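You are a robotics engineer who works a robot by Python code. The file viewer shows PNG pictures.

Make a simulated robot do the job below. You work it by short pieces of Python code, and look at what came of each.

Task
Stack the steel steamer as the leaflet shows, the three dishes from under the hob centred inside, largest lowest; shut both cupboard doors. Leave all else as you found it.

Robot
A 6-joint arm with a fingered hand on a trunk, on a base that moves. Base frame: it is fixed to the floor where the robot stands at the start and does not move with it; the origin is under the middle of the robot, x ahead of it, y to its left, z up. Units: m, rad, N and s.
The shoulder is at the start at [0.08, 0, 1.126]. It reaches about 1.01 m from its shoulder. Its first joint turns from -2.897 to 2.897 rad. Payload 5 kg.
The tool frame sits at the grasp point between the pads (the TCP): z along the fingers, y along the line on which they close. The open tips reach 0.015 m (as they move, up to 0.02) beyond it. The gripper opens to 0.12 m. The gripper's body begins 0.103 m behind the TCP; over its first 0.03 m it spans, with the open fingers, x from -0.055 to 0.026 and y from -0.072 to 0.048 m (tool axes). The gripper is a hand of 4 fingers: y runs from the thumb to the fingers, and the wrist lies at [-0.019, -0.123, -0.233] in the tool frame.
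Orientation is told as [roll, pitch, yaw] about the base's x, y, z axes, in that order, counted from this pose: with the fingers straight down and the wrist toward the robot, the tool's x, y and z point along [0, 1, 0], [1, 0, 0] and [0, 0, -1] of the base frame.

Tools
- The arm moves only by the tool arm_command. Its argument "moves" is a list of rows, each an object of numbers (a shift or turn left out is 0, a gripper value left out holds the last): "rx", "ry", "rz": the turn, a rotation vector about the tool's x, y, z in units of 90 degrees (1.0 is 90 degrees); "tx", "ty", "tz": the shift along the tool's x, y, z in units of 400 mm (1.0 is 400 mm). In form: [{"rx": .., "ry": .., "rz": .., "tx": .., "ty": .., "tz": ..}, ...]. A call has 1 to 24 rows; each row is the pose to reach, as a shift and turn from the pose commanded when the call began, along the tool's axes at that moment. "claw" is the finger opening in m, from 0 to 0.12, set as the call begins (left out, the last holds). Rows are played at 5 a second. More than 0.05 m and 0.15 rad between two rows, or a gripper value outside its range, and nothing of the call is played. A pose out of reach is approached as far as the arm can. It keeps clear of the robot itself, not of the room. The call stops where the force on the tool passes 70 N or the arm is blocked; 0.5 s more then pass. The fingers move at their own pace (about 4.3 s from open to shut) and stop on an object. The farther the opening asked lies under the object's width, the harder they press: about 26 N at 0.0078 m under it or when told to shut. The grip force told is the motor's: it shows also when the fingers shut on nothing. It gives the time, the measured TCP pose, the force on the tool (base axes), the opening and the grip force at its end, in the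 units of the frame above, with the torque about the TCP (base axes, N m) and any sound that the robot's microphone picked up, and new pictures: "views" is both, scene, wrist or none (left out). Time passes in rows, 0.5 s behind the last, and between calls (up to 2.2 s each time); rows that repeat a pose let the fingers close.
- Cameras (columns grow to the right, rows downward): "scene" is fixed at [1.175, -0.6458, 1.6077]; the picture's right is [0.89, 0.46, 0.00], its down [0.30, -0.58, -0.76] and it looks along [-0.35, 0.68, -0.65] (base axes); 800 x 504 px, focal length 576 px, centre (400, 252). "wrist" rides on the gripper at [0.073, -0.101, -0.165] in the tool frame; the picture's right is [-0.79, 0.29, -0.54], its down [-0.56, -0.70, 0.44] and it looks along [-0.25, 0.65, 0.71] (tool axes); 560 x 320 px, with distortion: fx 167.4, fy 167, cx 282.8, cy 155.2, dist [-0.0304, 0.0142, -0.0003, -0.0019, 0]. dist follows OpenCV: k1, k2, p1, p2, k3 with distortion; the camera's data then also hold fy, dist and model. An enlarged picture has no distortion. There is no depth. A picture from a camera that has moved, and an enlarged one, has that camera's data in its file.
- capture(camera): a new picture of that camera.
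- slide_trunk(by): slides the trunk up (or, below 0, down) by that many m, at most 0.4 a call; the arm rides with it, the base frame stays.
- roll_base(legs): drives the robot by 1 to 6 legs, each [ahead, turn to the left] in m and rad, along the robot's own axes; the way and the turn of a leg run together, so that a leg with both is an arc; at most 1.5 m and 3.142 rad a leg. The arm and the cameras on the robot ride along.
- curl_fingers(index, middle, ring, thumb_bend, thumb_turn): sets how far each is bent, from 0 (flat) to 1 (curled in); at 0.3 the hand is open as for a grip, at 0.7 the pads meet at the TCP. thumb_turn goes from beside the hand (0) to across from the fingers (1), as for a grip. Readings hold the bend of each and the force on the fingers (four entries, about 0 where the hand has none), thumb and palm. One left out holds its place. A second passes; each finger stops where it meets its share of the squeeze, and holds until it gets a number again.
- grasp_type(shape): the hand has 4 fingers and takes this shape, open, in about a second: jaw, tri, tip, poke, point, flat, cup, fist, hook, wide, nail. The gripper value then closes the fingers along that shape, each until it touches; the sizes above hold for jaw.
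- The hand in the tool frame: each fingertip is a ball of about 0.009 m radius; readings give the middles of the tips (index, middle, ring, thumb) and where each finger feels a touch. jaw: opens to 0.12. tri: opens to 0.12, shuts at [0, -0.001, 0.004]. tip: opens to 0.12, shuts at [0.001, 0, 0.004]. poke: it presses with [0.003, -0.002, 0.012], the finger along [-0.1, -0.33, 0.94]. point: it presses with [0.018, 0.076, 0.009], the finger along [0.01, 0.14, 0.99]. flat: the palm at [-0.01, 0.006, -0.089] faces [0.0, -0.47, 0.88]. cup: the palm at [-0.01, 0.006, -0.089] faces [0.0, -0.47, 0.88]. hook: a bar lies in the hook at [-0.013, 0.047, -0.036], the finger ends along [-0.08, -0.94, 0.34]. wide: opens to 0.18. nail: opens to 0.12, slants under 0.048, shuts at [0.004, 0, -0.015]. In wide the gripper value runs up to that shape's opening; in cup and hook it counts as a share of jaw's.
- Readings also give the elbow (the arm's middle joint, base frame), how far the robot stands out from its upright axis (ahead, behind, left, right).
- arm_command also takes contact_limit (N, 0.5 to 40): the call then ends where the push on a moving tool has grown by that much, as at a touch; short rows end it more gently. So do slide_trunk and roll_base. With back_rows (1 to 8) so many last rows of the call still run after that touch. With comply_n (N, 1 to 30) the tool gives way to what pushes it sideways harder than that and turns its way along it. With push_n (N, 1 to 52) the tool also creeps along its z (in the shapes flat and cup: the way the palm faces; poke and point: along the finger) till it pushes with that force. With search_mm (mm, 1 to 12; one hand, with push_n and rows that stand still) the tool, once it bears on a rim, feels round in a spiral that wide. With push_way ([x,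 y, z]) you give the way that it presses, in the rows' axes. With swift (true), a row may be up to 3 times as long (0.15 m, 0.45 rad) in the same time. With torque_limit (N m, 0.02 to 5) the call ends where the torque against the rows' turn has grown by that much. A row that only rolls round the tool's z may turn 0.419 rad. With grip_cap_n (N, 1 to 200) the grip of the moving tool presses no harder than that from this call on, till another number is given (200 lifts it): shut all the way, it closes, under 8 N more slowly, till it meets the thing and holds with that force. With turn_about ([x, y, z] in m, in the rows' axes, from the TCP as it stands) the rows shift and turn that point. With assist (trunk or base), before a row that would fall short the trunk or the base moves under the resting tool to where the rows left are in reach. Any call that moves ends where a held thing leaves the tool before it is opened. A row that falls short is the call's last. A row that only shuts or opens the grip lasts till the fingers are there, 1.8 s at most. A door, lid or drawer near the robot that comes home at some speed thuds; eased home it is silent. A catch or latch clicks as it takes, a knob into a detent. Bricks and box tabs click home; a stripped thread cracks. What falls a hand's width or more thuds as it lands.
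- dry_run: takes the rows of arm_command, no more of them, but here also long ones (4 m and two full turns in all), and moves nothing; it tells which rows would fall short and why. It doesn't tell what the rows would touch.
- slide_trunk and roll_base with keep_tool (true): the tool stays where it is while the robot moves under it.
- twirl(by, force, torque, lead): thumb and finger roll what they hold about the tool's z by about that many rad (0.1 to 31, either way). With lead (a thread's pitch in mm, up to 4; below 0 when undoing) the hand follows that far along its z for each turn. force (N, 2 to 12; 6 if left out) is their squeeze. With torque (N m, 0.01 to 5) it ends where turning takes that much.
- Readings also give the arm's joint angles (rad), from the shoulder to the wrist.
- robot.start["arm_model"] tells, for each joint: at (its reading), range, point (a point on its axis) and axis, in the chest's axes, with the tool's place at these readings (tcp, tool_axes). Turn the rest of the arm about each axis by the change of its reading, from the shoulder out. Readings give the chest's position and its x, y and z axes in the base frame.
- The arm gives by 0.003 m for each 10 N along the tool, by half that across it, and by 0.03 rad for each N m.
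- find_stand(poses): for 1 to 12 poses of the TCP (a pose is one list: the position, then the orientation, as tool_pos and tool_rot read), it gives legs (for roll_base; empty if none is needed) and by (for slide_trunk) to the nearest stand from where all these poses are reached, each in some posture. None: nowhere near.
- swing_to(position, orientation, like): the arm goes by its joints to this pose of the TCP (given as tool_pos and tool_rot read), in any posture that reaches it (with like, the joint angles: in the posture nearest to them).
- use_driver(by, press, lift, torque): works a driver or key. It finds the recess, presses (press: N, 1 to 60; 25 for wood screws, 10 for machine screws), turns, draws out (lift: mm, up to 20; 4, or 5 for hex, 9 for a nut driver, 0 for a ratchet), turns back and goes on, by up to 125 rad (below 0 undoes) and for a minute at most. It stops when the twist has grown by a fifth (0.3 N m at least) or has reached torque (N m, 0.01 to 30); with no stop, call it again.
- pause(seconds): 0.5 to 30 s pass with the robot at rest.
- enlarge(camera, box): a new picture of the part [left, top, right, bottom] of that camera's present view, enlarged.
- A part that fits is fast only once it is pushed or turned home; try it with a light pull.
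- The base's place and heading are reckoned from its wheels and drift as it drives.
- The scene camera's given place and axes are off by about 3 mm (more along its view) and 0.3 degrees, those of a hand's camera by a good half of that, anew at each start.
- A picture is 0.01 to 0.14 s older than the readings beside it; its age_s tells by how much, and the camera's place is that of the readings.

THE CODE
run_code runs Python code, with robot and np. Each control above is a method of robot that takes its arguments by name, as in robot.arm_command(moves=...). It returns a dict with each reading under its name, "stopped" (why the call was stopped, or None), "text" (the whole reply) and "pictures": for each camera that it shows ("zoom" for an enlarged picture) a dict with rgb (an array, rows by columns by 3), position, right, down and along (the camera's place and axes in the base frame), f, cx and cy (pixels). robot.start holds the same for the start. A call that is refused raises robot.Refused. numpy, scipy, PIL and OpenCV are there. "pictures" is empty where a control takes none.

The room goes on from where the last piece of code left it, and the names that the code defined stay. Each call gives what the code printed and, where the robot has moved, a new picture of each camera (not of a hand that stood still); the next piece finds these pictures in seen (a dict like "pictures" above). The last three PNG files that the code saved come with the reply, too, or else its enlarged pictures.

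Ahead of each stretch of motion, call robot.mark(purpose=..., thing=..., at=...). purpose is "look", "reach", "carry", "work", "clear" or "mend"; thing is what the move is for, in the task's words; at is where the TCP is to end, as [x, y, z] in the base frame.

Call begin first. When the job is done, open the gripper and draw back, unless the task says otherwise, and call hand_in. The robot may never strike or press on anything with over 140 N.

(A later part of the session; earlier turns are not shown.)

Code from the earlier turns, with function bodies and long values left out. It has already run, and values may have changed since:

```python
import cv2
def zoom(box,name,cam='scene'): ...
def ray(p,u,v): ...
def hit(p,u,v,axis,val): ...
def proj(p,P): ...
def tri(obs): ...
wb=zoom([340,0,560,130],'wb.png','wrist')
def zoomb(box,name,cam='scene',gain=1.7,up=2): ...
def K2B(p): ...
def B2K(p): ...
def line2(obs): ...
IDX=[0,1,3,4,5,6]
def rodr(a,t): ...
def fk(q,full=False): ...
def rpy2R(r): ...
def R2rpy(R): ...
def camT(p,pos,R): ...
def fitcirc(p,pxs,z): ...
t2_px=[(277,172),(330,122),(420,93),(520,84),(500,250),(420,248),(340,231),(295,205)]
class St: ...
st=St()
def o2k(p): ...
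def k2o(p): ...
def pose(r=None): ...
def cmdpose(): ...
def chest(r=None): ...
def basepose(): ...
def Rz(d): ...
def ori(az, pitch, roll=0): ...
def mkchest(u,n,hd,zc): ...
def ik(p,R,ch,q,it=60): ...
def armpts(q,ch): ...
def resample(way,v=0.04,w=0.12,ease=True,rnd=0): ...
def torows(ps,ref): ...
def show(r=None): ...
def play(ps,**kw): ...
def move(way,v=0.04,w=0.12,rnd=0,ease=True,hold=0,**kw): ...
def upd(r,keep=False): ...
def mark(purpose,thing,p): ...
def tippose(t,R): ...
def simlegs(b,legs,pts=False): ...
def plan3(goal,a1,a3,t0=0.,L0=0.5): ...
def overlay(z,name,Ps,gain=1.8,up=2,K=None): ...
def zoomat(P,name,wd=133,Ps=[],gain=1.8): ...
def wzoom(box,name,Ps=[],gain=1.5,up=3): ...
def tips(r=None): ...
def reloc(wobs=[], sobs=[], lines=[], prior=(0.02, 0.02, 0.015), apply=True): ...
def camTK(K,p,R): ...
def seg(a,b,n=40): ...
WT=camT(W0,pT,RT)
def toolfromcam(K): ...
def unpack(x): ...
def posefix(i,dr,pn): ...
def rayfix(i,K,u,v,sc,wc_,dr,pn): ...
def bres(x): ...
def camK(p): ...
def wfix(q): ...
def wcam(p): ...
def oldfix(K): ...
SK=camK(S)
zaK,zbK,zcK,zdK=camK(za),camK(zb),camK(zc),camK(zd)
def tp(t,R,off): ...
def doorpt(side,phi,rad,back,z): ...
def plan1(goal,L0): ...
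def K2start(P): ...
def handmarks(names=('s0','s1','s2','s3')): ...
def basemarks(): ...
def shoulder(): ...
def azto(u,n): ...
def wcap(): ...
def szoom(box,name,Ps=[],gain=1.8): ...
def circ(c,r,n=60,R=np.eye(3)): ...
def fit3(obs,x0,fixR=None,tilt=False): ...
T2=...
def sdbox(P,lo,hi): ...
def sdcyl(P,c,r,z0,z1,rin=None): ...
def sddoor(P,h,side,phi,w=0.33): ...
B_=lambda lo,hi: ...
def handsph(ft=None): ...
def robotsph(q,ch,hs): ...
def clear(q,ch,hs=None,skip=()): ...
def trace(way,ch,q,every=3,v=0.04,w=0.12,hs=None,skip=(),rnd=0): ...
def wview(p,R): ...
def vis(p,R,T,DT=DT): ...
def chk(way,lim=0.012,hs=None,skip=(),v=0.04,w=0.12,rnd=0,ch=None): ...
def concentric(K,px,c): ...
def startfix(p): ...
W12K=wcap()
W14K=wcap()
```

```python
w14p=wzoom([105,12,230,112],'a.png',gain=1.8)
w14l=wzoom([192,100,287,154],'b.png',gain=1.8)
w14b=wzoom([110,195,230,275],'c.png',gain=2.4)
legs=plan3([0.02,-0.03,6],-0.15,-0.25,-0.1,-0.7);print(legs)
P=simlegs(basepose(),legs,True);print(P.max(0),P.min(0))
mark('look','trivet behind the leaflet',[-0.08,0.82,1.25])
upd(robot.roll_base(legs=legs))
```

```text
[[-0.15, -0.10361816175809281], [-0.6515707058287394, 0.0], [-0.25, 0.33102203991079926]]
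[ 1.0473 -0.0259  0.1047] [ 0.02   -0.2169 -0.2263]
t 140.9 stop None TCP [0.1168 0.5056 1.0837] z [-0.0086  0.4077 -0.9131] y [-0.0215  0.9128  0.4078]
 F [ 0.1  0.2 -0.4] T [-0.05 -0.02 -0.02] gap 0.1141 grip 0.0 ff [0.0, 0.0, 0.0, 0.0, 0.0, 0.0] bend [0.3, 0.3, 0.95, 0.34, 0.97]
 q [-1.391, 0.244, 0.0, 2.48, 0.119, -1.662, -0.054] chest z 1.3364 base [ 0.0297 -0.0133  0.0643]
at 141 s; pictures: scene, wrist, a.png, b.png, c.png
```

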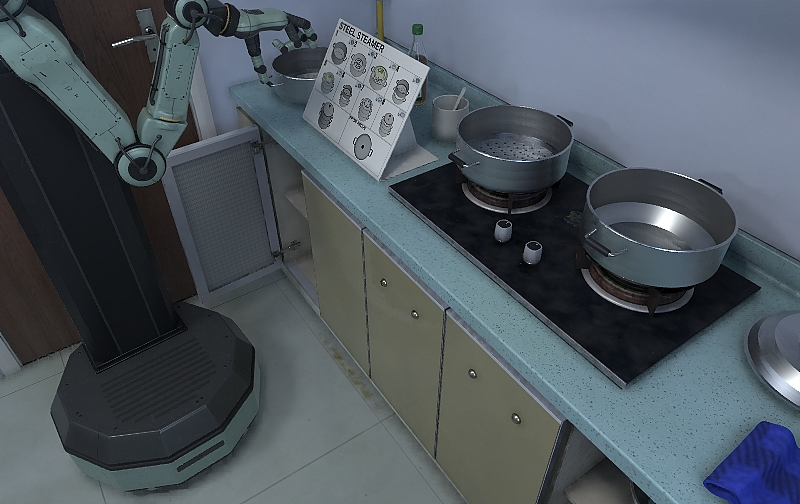

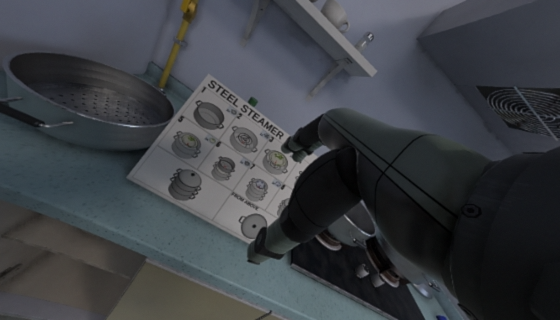

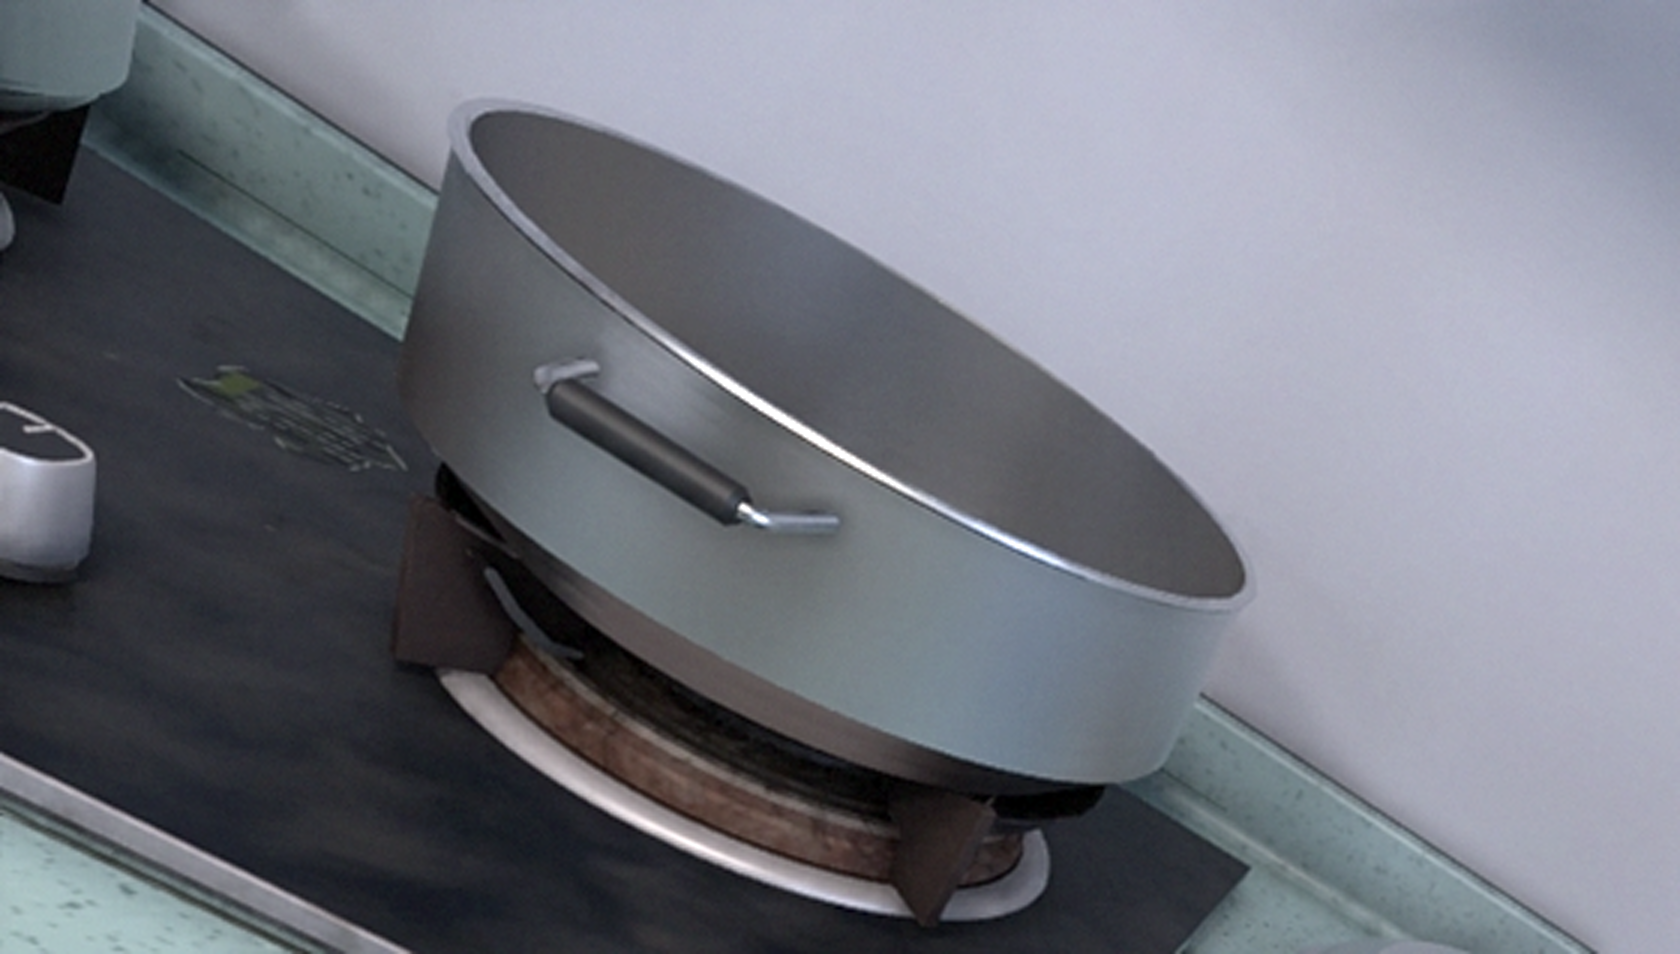

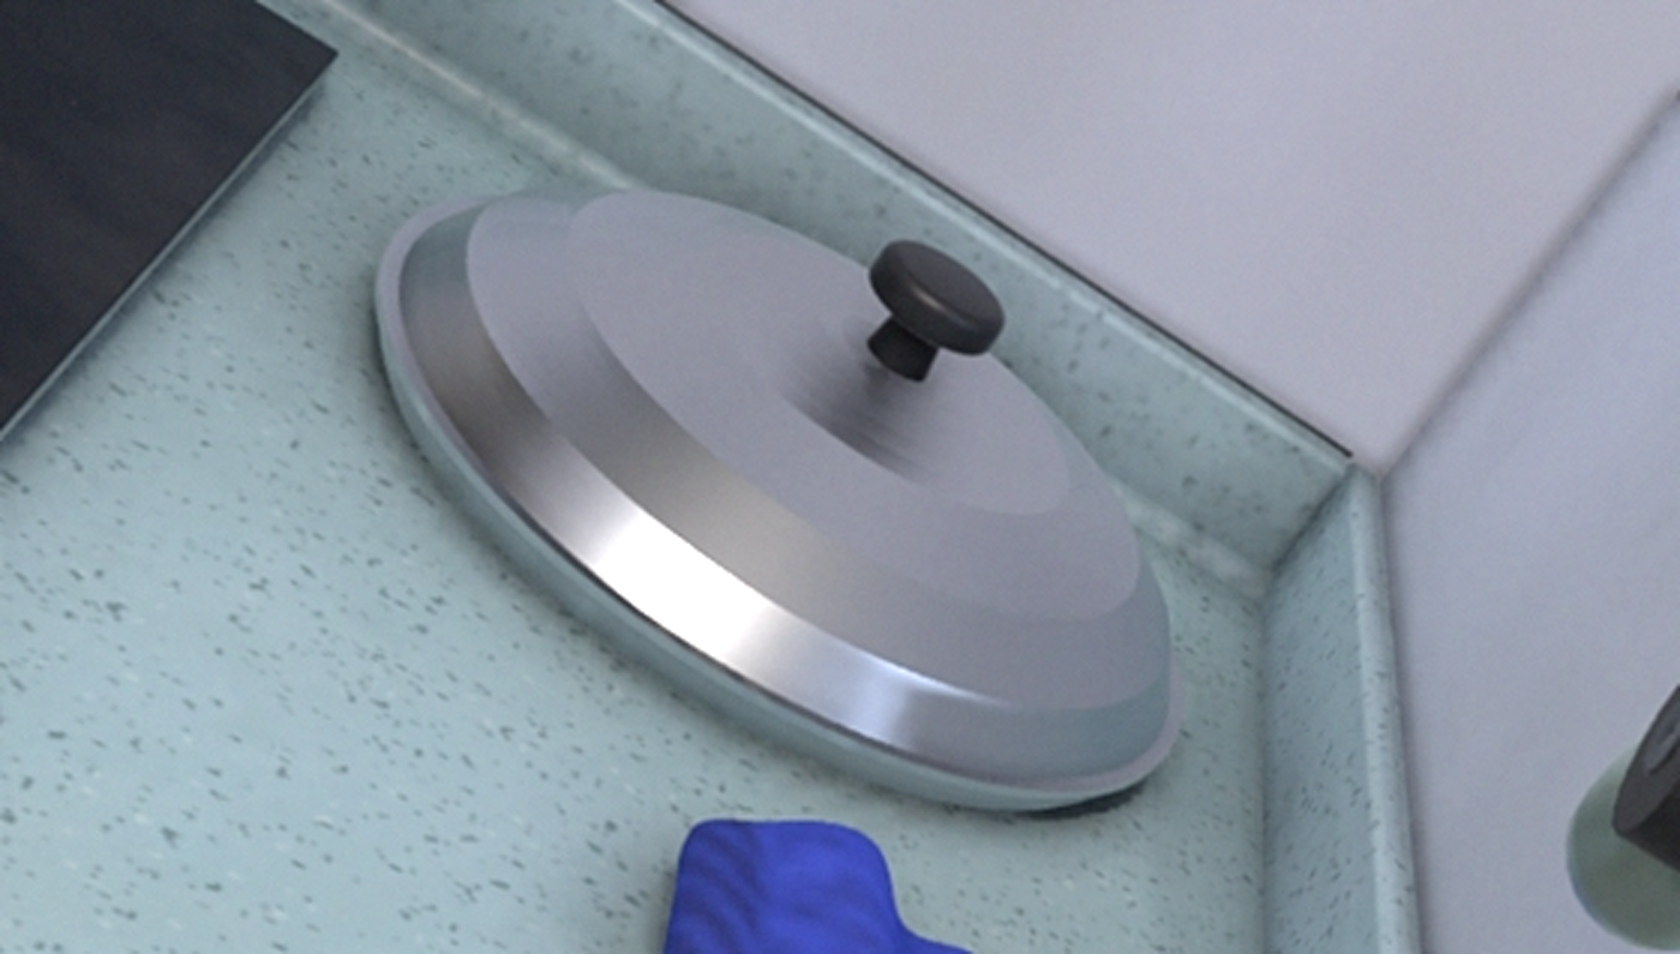

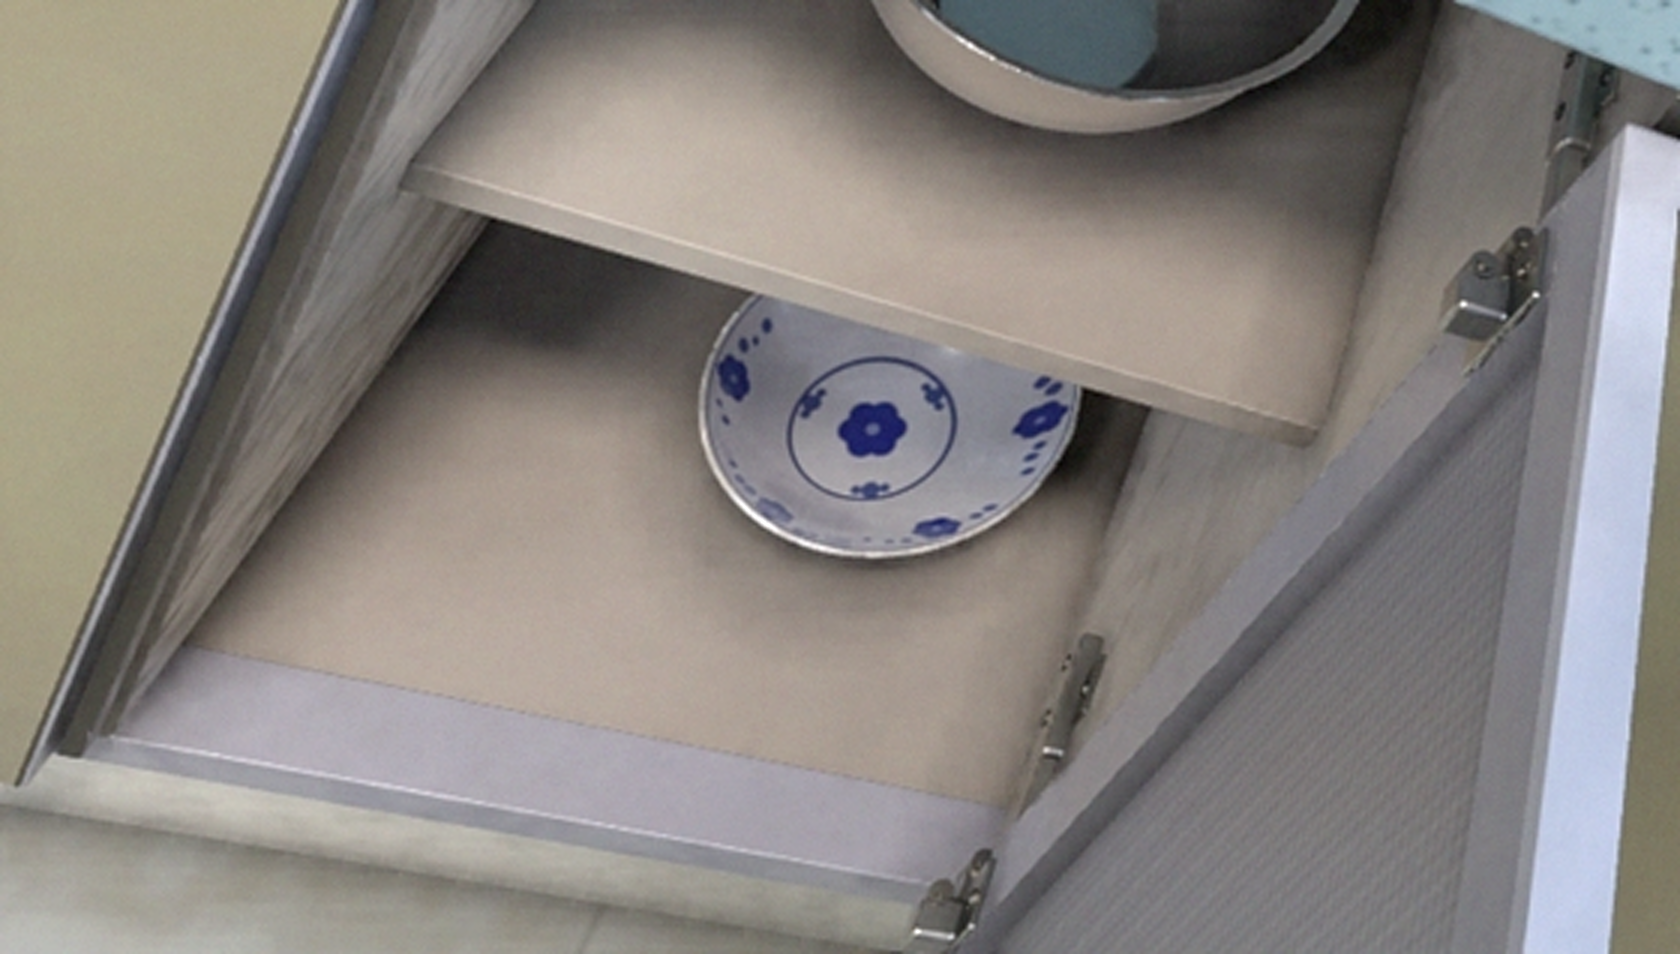

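```python
from scipy import ndimage as ndi
def autobase(name='x.png'):
    bm=basemarks();U=proj(SK,bm);lo=np.maximum(U.min(0)-22,0);hi=np.minimum(U.max(0)+22,[800,504])
    z=robot.enlarge(camera='scene',box=[int(lo[0]),int(lo[1]),int(hi[0]),int(hi[1])])['pictures']['zoom'];K=camK(z)
    g=np.log(z['rgb'].mean(2)+5);sg=K['f']/1.9*0.0028
    D=ndi.gaussian_filter(g,sg*2.2)-ndi.gaussian_filter(g,sg*0.9);c=chest()[0]*[1,1,0]
    def pts(x): return (bm-c)@Rz(np.degrees(x[2])).T+c+[x[0],x[1],0]
    def val(x):
        U=proj(K,pts(x));return ndi.map_coordinates(D,[U[:,1]-0.5,U[:,0]-0.5],order=1,cval=0)
    best=max(((np.clip(val([a,b,t]),-0.02,0.06).sum(),a,b,t) for t in np.arange(-0.06,0.061,0.012) for a in np.arange(-0.03,0.031,0.002) for b in np.arange(-0.03,0.031,0.002)))
    from scipy.optimize import minimize
    x=minimize(lambda x:-np.clip(val(x*[1e-3,1e-3,5e-3]),0,1).sum(),np.array(best[1:])/[1e-3,1e-3,5e-3],method='Nelder-Mead').x*[1e-3,1e-3,5e-3]
    v=val(x);U=proj(K,pts(x));print('base marks',x,np.round(v,2));overlay(z,name,pts(x),2.4)
    return [(K,u,w,P) for (u,w),P,vv in zip(U,bm,v) if vv>0.035]
so=autobase('a.png')
fx=reloc([],so,prior=(0.05,0.05,0.08))
zs=zoomat(handmarks()[1],'b.png',133,handmarks()+list(tips()),2.2)
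w15=wzoom([0,20,230,170],'c.png',circ(T2[:3],T2[3]),gain=2.0)
```

```text
base marks [-0.0057  0.0091  0.    ] [0.21 0.24 0.23 0.24 0.24 0.23 0.23 0.21 0.22 0.22]
reloc [-0.0058  0.0091 -0.    ] sd [0.0016 0.0005 0.0026] res [-0.   0.   0.  -0.   0.   0.  -0.   0.   0.  -0.  -0.   0.  -0.  -0.
  0.   0.  -0.  -0.   0.  -0.  -0.   0.  -0.  -0.   0.  -0.  -0.   0.
 -0.  -0.  -0.1  0.2 -0. ]
at 141 s; pictures: a.png, b.png, c.png
```

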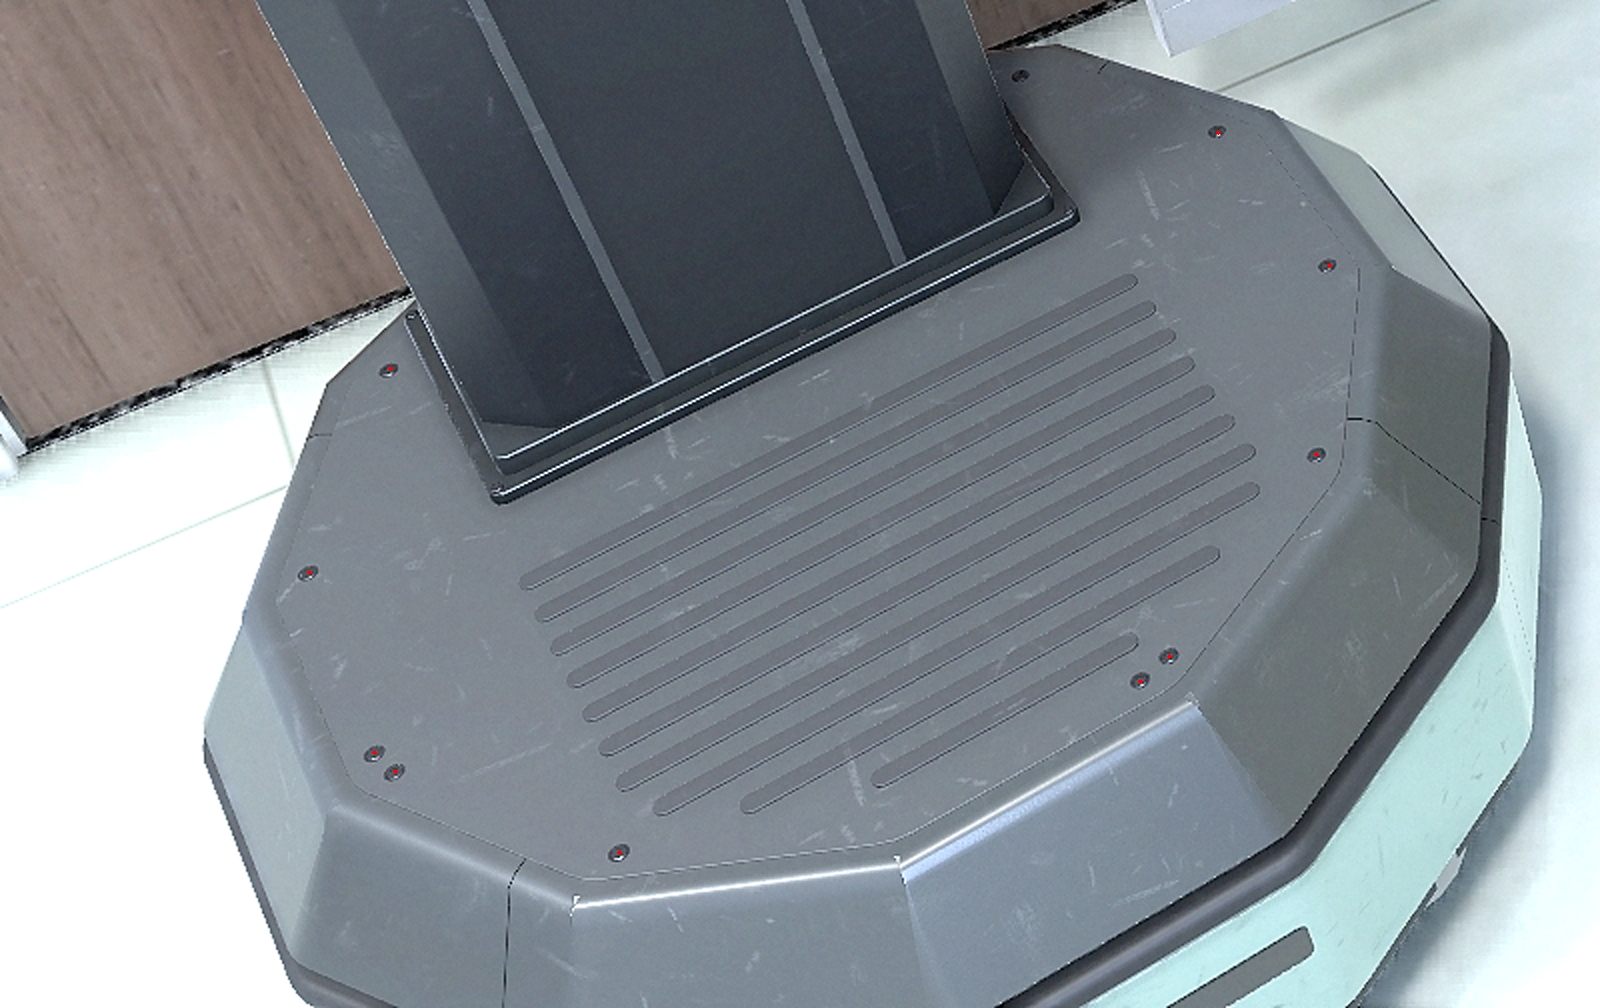

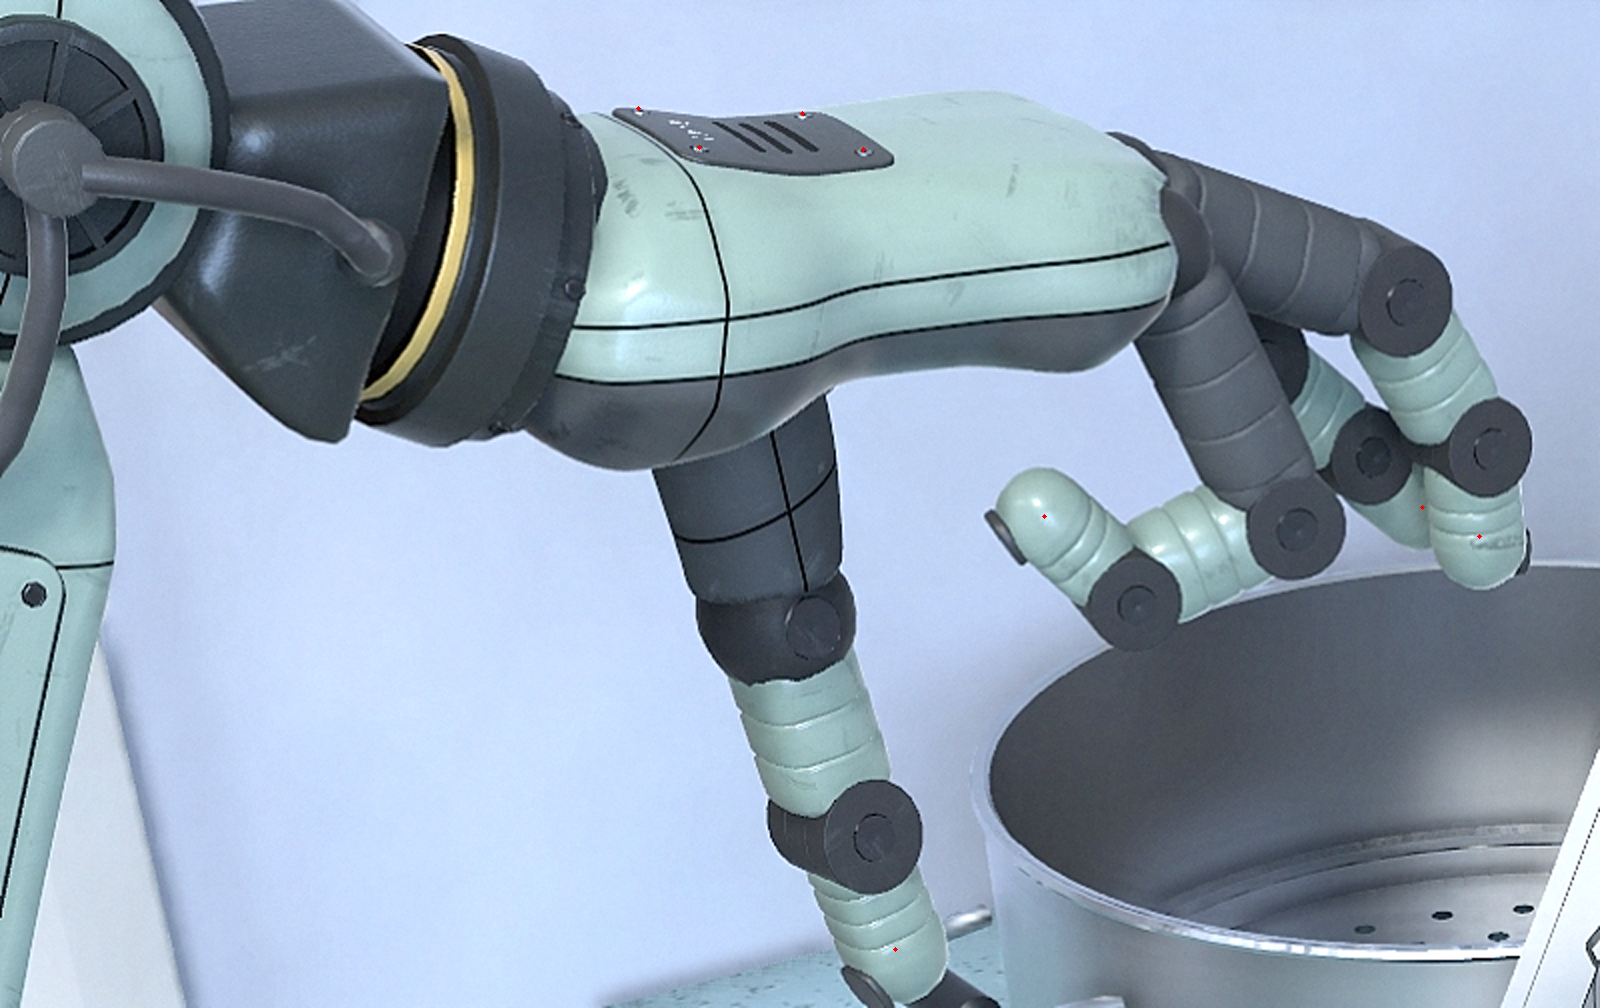

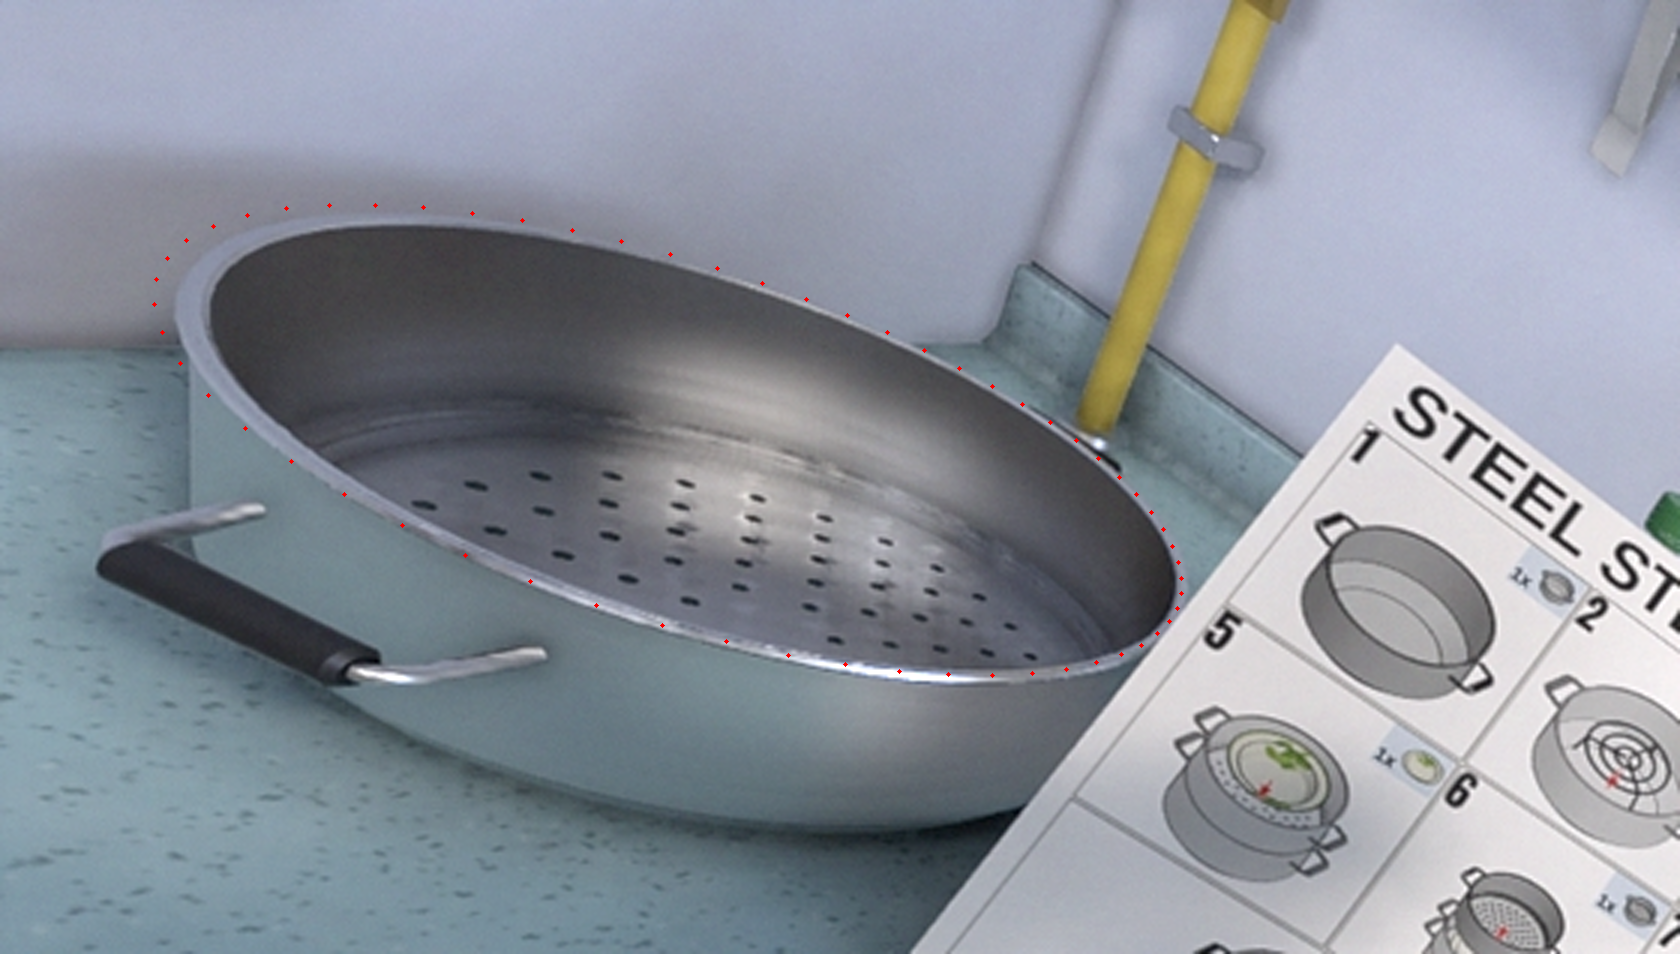

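```python
p,R=pose();zT=camT(zs,p,R)
for nm,px,x in [('ring PIP',(1298,527),-0.047),('ring DIP',(1135,604),-0.045),('mid PIP',(1406,301),-0.024),('mid DIP',(1491,447),-0.023),('th MP',(814,625),-0.013),('th IP',(874,836),-0.011),('ring MCP',(1165,255),-0.04)]: print(nm,hit(zT,px[0]/2,px[1]/2,0,x))
print(st.r['fingertips'])
t2w=np.array([(175,312),(240,237),(400,213),(600,242),(800,300),(1000,393),(1140,508),(1183,590),(1130,655),(980,680),(800,657),(600,600),(400,520),(240,415)])/3
T2=fit3([(zcK,np.array(t2_px,float)),(w15,t2w)],T2)
mask2=np.ones((320,560),np.uint8)
cv2.fillPoly(mask2,[np.array([(280,145),(322,112),(345,105),(430,130),(560,145),(560,320),(460,320),(400,262),(360,200),(305,243),(255,268),(244,250),(295,170)])],0)
mask2[0]=mask2[-1]=0;mask2[:,0]=mask2[:,-1]=0;DT2=cv2.distanceTransform(mask2,cv2.DIST_L2,5)
T=[[-0.15,0.9,0.83],[0.15,0.88,0.83],[-0.2,1.05,0.83],[0.1,1.05,0.83]];res=[];ch=chest()
for az in range(60,110,8):
  for pit in range(70,105,8):
    for cam in ([-0.12,0.71,1.33],[-0.05,0.74,1.33],[0.0,0.76,1.33]):
        R=ori(az,pit);p=np.array(cam)-R@WT['position'];v=vis(p,R,T,DT2)
        if v<8: continue
        q,e=ik(p,R,ch,st.r['joint angles'])
        if e>1e-3: continue
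        c=clear(q,ch)
        if c[0]>0.02: res.append((round(float(v)),az,pit,cam,c,np.round(q[IDX],2)))
for x in sorted(res,key=lambda x:-x[0])[:15]: print(x)
```

```text
ring PIP [-0.047   0.0285 -0.041 ]
ring DIP [-0.045  -0.0051 -0.0479]
mid PIP [-0.024   0.0748 -0.0499]
mid DIP [-0.023   0.0762 -0.0156]
th MP [-0.013  -0.0513 -0.0657]
th IP [-0.011  -0.0632 -0.0249]
ring MCP [-0.04    0.0341 -0.0939]
[[0.0104, 0.0684, 0.0044], [-0.0109, 0.0692, 0.0043], [-0.0323, -0.0082, -0.0652], [-0.0003, -0.0698, 0.0019]]
fit [-0.2753  0.7669  0.8913  0.1294] rms mm 1.35
(41, 60, 86, [0.0, 0.76, 1.33], (0.038, 'wshelf', 9), array([-1.55,  1.2 ,  1.01, -0.36, -1.58,  0.45]))
(41, 60, 94, [0.0, 0.76, 1.33], (0.056, 'wshelf', 8), array([-1.54,  1.23,  0.95, -0.3 , -1.68,  0.45]))
(40, 60, 102, [0.0, 0.76, 1.33], (0.07, 'leaflet', 15), array([-1.53,  1.26,  0.89, -0.23, -1.77,  0.47]))
(33, 68, 102, [0.0, 0.76, 1.33], (0.058, 'wshelf', 8), array([-1.52,  1.3 ,  0.79, -0.17, -1.69,  0.35]))
(32, 68, 94, [0.0, 0.76, 1.33], (0.039, 'wshelf', 8), array([-1.53,  1.27,  0.87, -0.22, -1.6 ,  0.34]))
(31, 60, 94, [-0.05, 0.74, 1.33], (0.076, 'wshelf', 8), array([-1.62,  1.18,  1.06, -0.33, -1.76,  0.49]))
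(30, 60, 86, [-0.05, 0.74, 1.33], (0.058, 'wshelf', 9), array([-1.62,  1.16,  1.12, -0.41, -1.66,  0.48]))
(29, 60, 78, [-0.05, 0.74, 1.33], (0.043, 'wshelf', 9), array([-1.63,  1.13,  1.16, -0.48, -1.56,  0.47]))
(25, 60, 102, [-0.05, 0.74, 1.33], (0.061, 'leaflet', 15), array([-1.61,  1.21,  1.01, -0.26, -1.85,  0.51]))
(25, 76, 94, [0.0, 0.76, 1.33], (0.023, 'wshelf', 8), array([-1.52,  1.31,  0.77, -0.14, -1.52,  0.23]))
(25, 76, 102, [0.0, 0.76, 1.33], (0.044, 'wshelf', 8), array([-1.52,  1.36,  0.66, -0.11, -1.6 ,  0.23]))
(22, 68, 94, [-0.05, 0.74, 1.33], (0.059, 'wshelf', 8), array([-1.6 ,  1.21,  1.  , -0.26, -1.68,  0.39]))
(22, 68, 102, [-0.05, 0.74, 1.33], (0.069, 'leaflet', 15), array([-1.6 ,  1.24,  0.93, -0.2 , -1.78,  0.4 ]))
(21, 68, 86, [-0.05, 0.74, 1.33], (0.038, 'wshelf', 9), array([-1.61,  1.18,  1.06, -0.31, -1.58,  0.38]))
(19, 60, 78, [-0.12, 0.71, 1.33], (0.073, 'wshelf', 9), array([-1.75,  1.09,  1.25, -0.55, -1.64,  0.52]))
at 141 s; pictures: none, as the robot has not moved
```

```python
R=ori(68,88);p=np.array([-0.02,0.75,1.33])-R@WT['position']
way=[(np.array([0.10,0.62,1.17]),ori(82,72)),(p,R)]
chk(way,0.025,rnd=1.5)
mark('look','trivet behind the leaflet',p)
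move(way,rnd=1.5)
W16K=wcap();overlay(W16K,'a.png',[],1.8,3,W16K)
```

```text
t 143.6 stop None TCP [0.0918 0.8216 1.1713] z [ 0.0131  0.0292 -0.9995] y [0.3795 0.9246 0.032 ]
 F [ 0.8  0.1 -0.5] T [ 0.01 -0.   -0.01] gap 0.1141 grip 0.1 ff [0.0, 0.0, 0.0, 0.0, 0.0, 0.0] bend [0.3, 0.3, 0.95, 0.34, 0.97]
 q [-1.564, 1.216, 0.0, 0.986, -0.276, -1.574, 0.36] chest z 1.3361 base [ 0.0242 -0.0042  0.0643]
  | joints allow a turn about the tool's z of: [0.698, -1.047]
at 144 s; pictures: scene, wrist, a.png
```

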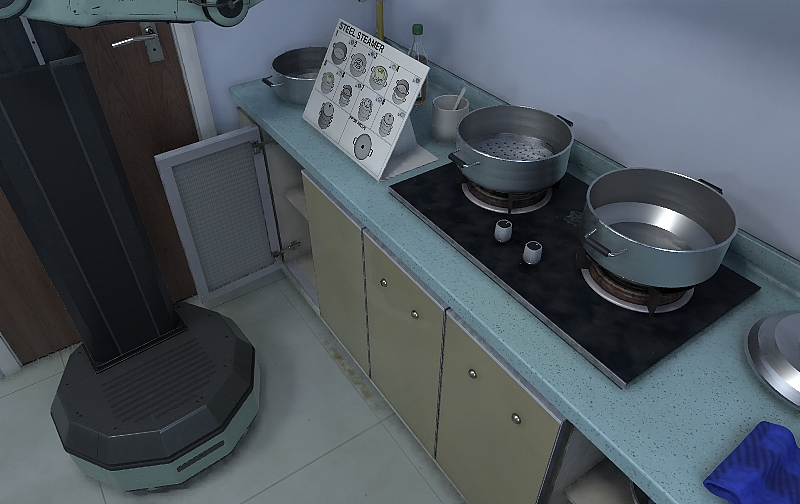

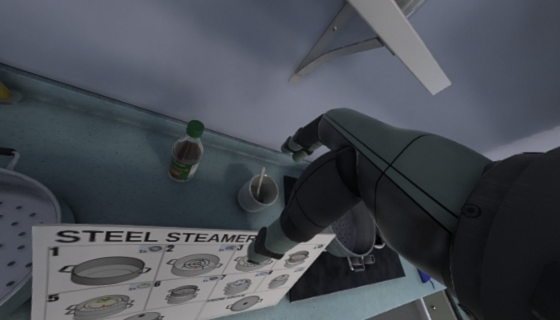

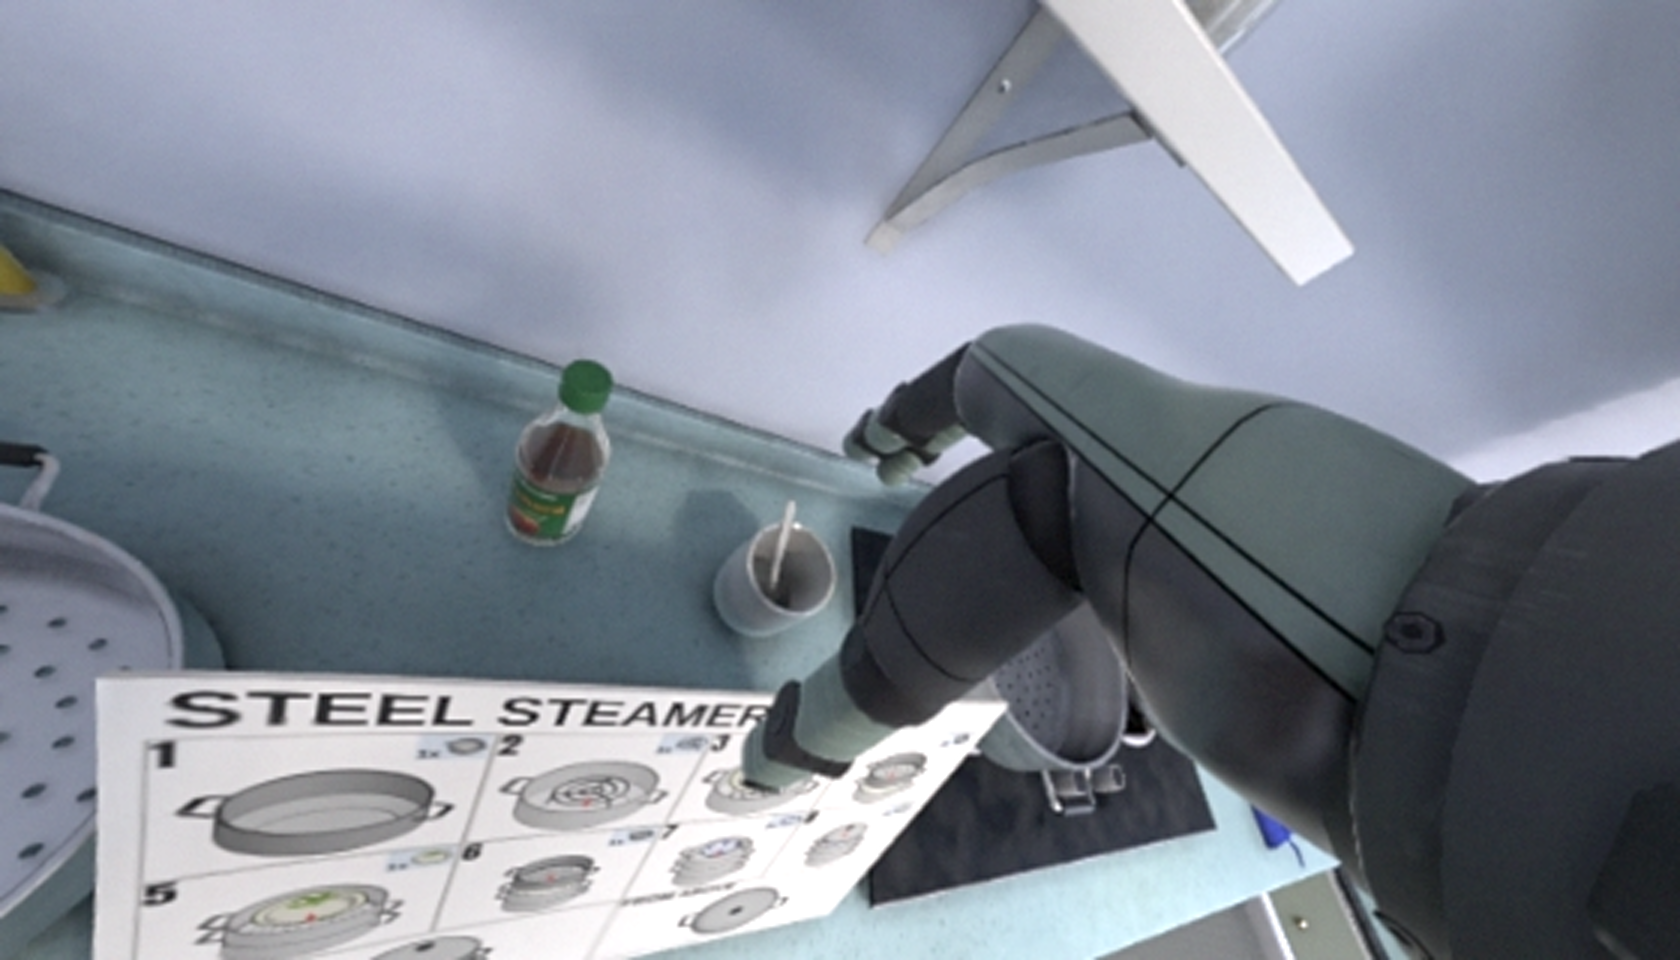

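```python
wbK=startfix(wb);overlay(wbK,'a.png',[],1.8,3,wbK)
w16a=wzoom([320,200,480,320],'b.png',gain=2.0)
w16t=wzoom([0,130,130,320],'c.png',gain=2.0)
```

```text
at 144 s; pictures: a.png, b.png, c.png
```

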